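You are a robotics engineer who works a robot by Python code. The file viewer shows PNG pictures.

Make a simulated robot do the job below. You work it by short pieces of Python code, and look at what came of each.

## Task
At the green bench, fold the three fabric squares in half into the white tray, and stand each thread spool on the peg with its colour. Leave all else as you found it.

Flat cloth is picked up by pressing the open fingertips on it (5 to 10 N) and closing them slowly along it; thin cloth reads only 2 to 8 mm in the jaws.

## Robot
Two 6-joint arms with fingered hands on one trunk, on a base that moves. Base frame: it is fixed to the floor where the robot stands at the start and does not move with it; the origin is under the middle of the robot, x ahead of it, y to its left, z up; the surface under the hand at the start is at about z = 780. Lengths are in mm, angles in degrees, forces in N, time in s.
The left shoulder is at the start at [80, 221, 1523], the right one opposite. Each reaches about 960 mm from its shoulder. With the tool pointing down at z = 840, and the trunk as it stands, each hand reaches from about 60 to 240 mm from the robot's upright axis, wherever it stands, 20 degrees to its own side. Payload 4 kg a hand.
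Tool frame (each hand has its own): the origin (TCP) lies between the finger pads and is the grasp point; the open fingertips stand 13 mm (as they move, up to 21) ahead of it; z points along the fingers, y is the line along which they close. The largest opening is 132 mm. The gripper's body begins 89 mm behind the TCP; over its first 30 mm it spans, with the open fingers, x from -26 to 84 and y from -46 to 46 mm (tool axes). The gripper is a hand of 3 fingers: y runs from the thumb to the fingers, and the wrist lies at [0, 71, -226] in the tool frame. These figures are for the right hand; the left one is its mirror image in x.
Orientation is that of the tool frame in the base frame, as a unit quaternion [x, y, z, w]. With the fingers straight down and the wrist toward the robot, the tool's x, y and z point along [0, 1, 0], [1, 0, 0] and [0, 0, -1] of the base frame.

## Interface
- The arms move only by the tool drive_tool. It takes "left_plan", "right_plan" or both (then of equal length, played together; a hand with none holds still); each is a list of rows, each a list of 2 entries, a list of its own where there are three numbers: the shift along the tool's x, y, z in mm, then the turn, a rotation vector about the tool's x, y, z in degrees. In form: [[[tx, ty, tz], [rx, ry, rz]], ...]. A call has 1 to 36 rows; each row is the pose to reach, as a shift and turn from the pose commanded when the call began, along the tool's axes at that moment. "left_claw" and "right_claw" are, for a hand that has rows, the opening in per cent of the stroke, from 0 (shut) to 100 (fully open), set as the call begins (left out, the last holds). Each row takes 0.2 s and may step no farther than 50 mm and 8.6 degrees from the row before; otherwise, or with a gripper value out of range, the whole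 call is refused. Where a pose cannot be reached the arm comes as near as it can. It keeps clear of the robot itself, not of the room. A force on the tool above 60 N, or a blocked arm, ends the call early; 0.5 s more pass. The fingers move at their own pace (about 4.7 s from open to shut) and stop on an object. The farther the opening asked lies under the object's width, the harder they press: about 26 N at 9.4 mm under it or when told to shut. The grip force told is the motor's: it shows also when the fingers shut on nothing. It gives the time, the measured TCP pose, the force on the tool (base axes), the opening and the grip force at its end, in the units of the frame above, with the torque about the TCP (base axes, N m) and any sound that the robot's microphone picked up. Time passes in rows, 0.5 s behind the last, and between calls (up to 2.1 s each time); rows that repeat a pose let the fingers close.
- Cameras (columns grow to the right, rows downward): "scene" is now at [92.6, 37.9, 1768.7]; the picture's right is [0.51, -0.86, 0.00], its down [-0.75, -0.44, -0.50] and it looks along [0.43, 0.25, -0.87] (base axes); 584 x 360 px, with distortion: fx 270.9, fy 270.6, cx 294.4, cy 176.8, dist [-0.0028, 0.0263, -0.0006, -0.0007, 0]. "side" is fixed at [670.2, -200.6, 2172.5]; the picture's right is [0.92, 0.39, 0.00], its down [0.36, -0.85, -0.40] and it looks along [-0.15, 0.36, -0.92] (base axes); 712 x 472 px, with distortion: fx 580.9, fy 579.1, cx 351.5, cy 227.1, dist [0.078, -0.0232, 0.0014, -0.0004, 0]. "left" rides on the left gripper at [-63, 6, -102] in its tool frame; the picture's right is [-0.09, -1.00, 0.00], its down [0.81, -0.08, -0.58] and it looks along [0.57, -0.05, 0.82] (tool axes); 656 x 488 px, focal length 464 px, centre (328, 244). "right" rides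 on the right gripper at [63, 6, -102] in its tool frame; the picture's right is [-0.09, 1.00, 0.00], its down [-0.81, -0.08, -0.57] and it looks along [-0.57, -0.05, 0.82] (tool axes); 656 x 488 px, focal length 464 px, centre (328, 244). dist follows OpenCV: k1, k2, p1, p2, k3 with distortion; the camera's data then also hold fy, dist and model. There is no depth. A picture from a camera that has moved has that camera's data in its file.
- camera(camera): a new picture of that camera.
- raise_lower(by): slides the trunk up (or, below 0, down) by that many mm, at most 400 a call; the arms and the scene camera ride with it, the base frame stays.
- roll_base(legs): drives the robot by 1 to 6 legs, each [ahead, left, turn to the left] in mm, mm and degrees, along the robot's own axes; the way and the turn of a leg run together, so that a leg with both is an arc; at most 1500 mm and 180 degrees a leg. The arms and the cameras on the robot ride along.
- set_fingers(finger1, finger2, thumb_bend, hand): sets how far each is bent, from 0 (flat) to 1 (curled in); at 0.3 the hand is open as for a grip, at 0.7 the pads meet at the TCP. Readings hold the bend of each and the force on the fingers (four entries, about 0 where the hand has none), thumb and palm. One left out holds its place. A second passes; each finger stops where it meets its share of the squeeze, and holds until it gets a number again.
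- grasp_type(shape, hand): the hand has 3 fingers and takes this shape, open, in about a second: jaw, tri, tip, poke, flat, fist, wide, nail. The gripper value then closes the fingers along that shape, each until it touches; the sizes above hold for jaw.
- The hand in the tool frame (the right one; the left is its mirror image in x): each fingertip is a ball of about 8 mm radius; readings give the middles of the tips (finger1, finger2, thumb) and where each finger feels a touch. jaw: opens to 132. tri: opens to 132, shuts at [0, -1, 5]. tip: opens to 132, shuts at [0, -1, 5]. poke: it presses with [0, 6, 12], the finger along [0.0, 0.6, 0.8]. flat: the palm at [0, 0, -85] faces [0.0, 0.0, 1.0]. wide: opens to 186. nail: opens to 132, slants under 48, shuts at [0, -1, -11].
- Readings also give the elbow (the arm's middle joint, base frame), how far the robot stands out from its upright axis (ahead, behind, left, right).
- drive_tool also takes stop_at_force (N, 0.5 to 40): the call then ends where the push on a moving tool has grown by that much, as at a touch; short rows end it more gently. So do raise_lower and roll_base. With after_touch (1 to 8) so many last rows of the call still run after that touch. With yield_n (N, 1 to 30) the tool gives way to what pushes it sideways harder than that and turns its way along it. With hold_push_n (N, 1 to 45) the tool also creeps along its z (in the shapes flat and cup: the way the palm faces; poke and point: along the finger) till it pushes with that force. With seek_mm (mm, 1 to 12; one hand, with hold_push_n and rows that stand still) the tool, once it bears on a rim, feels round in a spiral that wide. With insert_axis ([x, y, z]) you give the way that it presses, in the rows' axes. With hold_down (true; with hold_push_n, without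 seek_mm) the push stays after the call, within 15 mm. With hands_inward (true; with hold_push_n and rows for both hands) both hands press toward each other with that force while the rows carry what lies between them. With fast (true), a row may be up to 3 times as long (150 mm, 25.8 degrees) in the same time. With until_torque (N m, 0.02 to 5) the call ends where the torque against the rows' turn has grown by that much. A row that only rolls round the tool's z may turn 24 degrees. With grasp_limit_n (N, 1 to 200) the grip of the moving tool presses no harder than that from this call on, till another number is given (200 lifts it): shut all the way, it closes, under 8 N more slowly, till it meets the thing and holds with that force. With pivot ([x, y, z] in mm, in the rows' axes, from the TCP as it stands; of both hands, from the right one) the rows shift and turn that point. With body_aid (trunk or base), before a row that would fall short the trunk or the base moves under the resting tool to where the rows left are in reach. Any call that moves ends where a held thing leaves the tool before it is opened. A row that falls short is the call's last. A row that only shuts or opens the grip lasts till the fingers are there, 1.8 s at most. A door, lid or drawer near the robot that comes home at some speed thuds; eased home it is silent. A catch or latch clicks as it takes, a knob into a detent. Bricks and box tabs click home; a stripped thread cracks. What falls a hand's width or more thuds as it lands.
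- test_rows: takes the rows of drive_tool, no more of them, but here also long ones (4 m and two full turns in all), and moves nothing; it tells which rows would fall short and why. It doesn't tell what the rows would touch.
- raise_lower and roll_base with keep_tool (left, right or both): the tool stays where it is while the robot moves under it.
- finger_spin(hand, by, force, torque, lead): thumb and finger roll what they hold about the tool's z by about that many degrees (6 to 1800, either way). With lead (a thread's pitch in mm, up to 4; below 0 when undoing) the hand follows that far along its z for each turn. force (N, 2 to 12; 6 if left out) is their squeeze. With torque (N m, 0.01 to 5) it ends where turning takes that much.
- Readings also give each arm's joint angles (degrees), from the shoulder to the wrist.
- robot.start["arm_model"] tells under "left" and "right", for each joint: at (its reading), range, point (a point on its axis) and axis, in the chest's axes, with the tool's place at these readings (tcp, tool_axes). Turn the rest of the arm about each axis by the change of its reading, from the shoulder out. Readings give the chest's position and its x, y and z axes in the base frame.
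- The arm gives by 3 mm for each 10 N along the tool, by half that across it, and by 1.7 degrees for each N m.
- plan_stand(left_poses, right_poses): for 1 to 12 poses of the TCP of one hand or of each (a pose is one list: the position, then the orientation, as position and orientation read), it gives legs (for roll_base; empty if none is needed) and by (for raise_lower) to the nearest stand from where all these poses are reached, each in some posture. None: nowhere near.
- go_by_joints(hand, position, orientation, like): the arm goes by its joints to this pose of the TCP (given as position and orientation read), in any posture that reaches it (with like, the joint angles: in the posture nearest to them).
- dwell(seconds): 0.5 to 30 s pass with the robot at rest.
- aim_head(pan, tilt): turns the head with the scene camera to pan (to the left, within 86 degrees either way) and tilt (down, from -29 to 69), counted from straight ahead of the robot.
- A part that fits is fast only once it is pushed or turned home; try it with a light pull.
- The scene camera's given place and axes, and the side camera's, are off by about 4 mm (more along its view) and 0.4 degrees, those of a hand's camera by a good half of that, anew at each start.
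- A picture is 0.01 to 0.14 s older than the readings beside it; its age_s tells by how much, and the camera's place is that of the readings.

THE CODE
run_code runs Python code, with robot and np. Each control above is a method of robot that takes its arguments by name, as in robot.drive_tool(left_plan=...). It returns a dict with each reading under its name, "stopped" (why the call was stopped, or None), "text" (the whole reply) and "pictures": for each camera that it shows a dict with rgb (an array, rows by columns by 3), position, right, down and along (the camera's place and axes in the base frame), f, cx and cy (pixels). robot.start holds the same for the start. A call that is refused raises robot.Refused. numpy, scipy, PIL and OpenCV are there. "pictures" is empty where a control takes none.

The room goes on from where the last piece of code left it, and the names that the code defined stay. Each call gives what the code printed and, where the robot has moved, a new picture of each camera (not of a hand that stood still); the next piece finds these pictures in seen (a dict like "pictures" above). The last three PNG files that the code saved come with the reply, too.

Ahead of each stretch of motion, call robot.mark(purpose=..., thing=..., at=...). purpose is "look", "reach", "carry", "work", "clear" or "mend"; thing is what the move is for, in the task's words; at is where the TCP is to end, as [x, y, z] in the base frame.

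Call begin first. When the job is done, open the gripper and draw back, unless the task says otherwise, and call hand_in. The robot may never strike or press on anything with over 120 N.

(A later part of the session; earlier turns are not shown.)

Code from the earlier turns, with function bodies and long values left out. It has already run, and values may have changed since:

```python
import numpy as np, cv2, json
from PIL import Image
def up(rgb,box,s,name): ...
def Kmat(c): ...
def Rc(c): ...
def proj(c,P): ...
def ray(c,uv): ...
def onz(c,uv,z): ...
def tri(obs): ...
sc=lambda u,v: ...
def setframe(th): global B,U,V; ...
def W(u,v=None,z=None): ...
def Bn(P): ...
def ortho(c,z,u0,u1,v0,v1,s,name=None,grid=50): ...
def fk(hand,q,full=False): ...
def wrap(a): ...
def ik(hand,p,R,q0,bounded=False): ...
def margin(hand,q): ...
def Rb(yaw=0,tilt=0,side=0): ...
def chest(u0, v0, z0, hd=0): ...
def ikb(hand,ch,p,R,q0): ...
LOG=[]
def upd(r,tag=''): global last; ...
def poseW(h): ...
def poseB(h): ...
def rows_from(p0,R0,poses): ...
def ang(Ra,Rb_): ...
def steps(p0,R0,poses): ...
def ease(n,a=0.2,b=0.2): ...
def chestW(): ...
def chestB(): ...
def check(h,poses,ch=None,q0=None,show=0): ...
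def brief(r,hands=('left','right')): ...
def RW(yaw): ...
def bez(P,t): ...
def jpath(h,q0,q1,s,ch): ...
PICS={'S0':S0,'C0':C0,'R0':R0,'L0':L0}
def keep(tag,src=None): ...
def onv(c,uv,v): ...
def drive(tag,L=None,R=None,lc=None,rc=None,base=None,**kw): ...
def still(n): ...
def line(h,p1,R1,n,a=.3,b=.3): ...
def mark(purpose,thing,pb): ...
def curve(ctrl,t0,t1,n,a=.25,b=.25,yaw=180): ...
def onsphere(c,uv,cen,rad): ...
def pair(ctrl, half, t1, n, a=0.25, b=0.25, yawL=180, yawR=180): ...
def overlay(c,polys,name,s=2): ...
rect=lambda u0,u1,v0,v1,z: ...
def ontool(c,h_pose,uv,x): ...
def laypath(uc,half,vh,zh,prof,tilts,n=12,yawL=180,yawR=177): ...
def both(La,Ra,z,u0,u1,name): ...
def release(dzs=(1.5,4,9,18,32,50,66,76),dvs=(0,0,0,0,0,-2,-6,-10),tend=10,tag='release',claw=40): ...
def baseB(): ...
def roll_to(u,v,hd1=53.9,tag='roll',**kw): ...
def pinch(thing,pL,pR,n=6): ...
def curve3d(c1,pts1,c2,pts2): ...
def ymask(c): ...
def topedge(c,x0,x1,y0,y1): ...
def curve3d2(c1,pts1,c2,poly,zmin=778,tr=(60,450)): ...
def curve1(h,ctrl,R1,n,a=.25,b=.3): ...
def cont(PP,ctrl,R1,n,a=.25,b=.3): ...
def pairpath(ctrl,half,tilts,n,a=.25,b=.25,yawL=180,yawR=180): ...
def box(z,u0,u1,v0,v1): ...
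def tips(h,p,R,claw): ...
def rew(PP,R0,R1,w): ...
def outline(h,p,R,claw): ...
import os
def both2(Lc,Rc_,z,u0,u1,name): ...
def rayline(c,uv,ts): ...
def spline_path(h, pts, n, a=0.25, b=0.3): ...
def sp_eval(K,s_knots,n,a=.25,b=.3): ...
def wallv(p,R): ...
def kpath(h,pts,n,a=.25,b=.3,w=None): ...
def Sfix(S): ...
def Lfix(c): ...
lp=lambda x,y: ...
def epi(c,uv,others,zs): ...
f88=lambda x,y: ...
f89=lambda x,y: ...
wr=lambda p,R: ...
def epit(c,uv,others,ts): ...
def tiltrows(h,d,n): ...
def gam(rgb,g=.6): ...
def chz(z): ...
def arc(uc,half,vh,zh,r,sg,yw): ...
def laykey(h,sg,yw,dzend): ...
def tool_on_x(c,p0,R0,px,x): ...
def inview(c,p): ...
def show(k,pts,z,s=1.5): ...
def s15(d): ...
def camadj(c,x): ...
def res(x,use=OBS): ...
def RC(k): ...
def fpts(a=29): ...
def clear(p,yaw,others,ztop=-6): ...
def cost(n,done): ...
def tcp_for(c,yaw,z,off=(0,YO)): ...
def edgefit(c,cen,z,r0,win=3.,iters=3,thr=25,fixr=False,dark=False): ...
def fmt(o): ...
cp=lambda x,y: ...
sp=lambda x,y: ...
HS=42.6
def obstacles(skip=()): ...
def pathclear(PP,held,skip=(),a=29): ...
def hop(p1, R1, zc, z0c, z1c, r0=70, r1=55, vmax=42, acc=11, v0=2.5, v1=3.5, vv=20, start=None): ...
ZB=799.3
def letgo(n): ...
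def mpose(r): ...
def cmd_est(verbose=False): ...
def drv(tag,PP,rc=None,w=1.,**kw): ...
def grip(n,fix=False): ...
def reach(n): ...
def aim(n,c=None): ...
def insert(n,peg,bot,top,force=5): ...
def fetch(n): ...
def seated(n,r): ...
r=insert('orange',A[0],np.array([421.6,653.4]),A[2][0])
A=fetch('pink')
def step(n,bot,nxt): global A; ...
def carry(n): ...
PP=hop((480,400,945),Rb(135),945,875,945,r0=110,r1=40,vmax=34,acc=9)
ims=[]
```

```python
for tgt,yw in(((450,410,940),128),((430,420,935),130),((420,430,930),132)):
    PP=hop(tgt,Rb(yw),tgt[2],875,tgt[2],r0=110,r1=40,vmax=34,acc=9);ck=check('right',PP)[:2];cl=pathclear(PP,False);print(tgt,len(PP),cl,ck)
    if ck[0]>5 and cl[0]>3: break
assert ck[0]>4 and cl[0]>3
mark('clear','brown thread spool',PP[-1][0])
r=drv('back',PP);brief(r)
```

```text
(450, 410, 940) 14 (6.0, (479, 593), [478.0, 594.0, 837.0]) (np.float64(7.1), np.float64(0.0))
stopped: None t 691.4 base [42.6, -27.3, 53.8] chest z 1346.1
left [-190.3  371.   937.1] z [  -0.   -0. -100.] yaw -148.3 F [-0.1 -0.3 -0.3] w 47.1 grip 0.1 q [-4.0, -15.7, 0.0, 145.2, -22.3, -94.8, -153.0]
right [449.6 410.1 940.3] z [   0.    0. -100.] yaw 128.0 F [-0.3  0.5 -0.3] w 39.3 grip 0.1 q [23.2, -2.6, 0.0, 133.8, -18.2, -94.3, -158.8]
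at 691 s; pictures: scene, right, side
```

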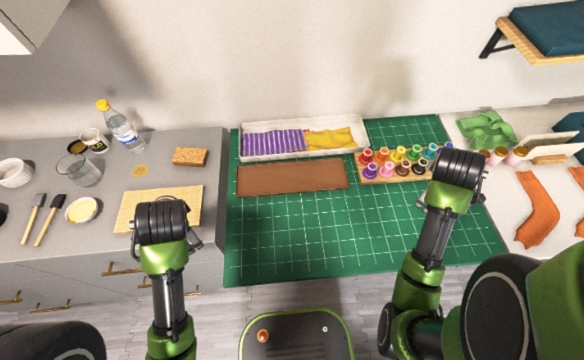

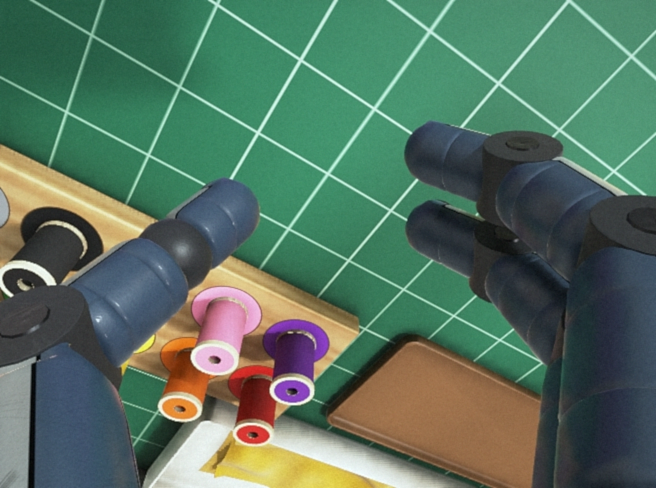

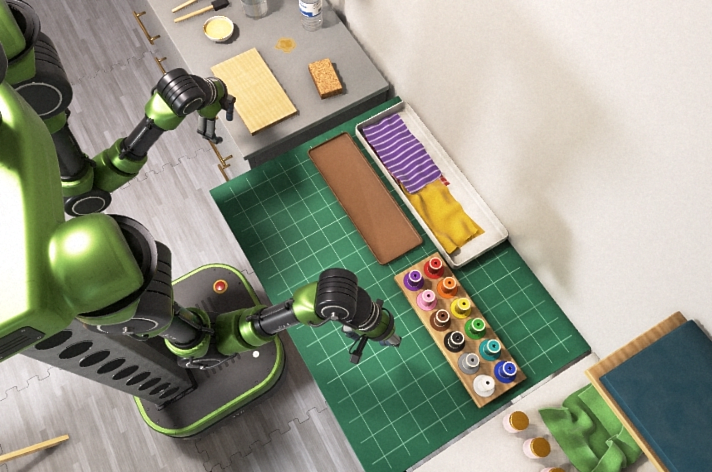

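```python
keep('121')
a=PICS['S0']['rgb'];b=PICS['S121']['rgb']
Image.fromarray(np.hstack([a,b])).resize((2136,708),Image.BICUBIC).save('/tmp/a.png')
im=ortho(Sfix(PICS['S121']),ZB+HS,310,710,540,700,4,None,grid=0).copy()
Image.fromarray(im).save('/tmp/b.png')
print([ (t,r['clock'],r['stopped']) for t,r in LOG if r.get('stopped')])
print([ (t,r['clock'],k,r[k]) for t,r in LOG for k in r if ('sound' in k or 'heard' in k) and r[k]])
print([ (t,r['clock']) for t,r in LOG if any(w in r.get('text','').lower() for w in('thud','click','crack','sound'))])
print(max(np.linalg.norm(r[h+'_force']) for t,r in LOG for h in('left','right') if h+'_force' in r))
```

```text
[('pinch', 52.1, 'stopped in row 1 (left hand): the held thing left the tool; the commanded pose is now the measured one'), ('lift', 55.6, 'stopped in row 7 (right hand): the held thing left the tool; the commanded pose is now the measured one'), ('pinch', 308.7, 'stopped in row 1 (right hand): the held thing left the tool; the commanded pose is now the measured one'), ('pinch', 448.4, 'stopped in row 3 (right hand): the held thing left the tool; the commanded pose is now the measured one')]
[]
[]
13.982131454109563
at 691 s; pictures: b.png
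```

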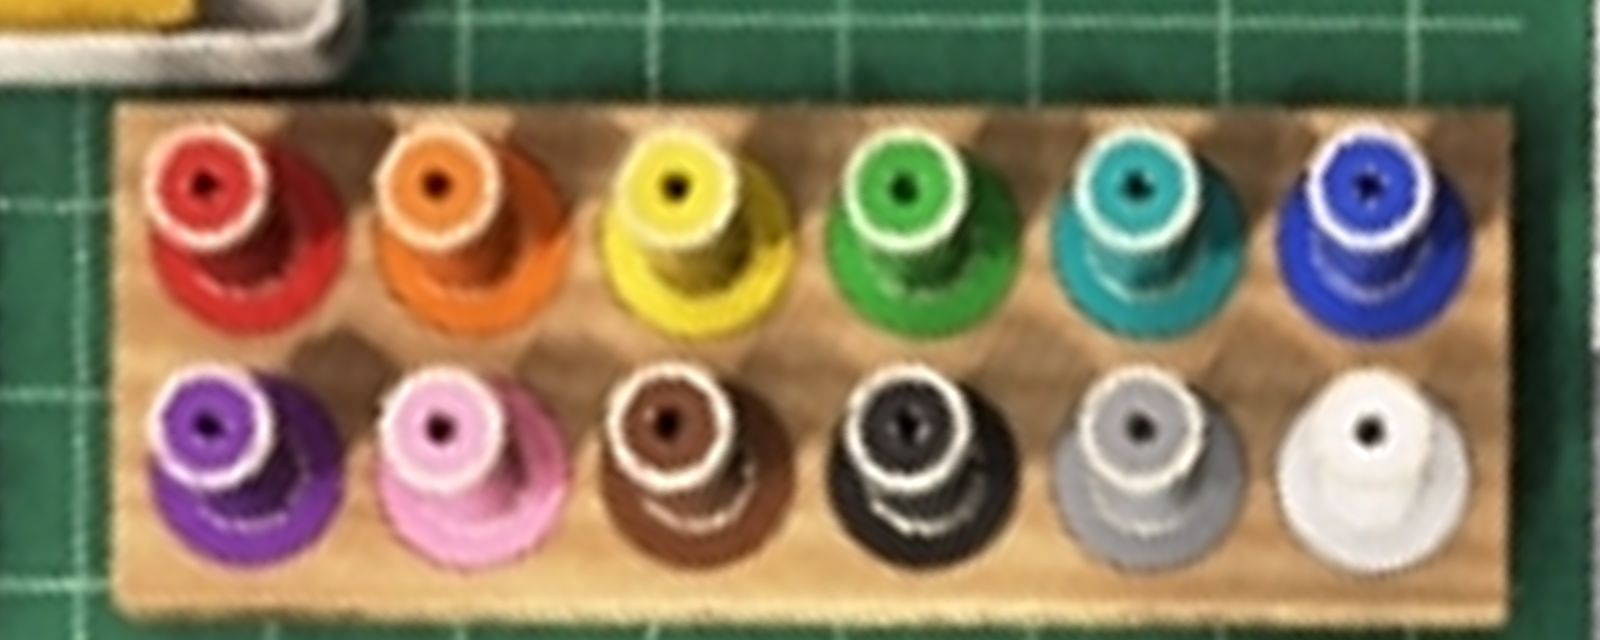

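```python
a=PICS['S0']['rgb'];b=PICS['S121']['rgb']
Image.fromarray(np.hstack([a[:,150:],b[:,150:]])).resize((1686,708),Image.BICUBIC).save('/tmp/cmp.png')
```

```text
at 691 s; pictures: cmp.png
```

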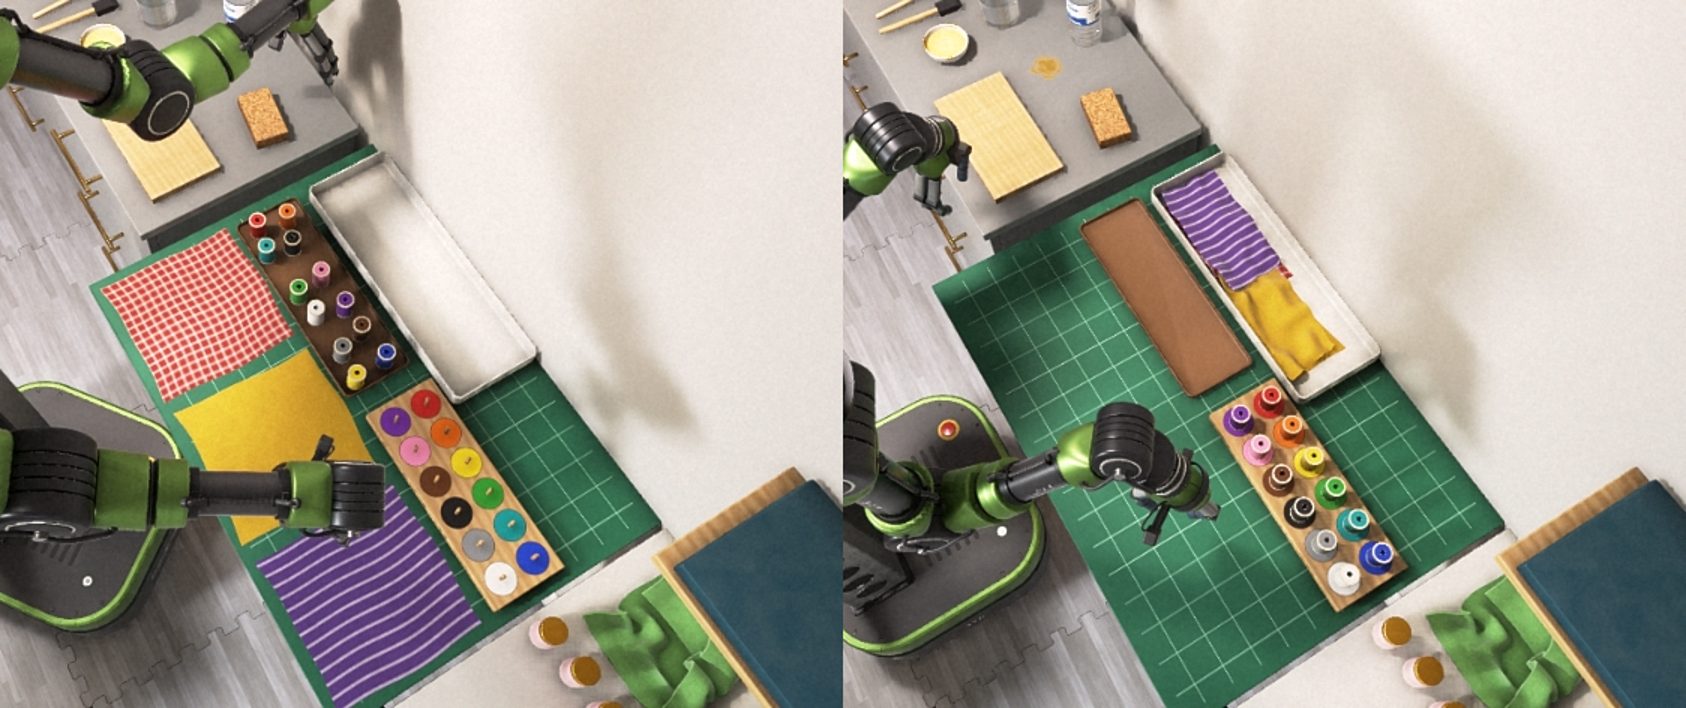

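```python
st=robot.start['pictures'];P=onz(PICS['S121'],[(150+(1046-843)/1.5,67/1.5)],830)[0]
ims=[]
for c in(st['side'],st['scene'],PICS['S1'],PICS['S121']):
    b_=Bn(P);ims.append(ortho(c,830,b_[0]-200,b_[0]+150,b_[1]-200,b_[1]+200,1,None,grid=0))
Image.fromarray(np.hstack(ims)).save('/tmp/stain.png')
```

```text
at 691 s; pictures: stain.png
```

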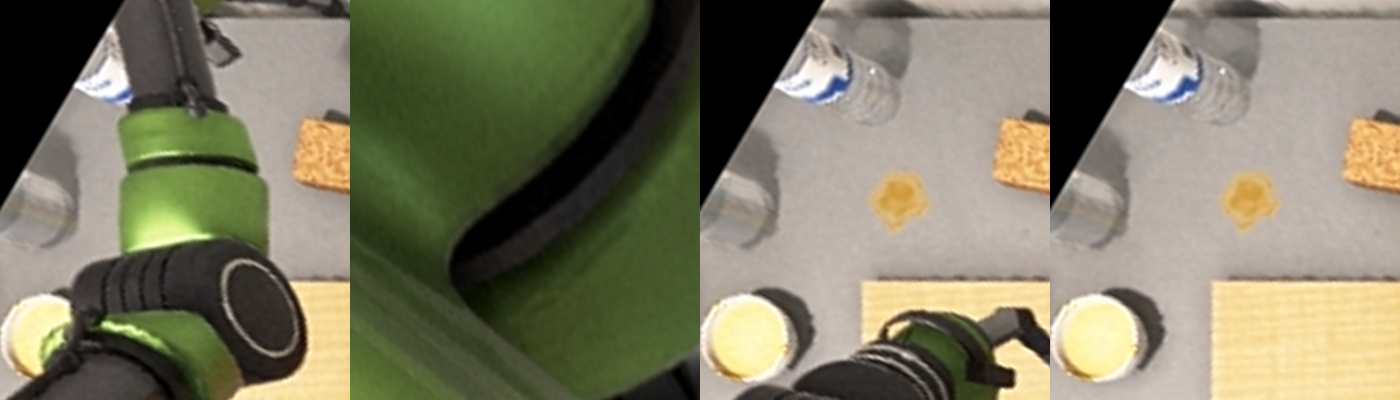

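Request:
hand_in()

```text
Handed in.
```

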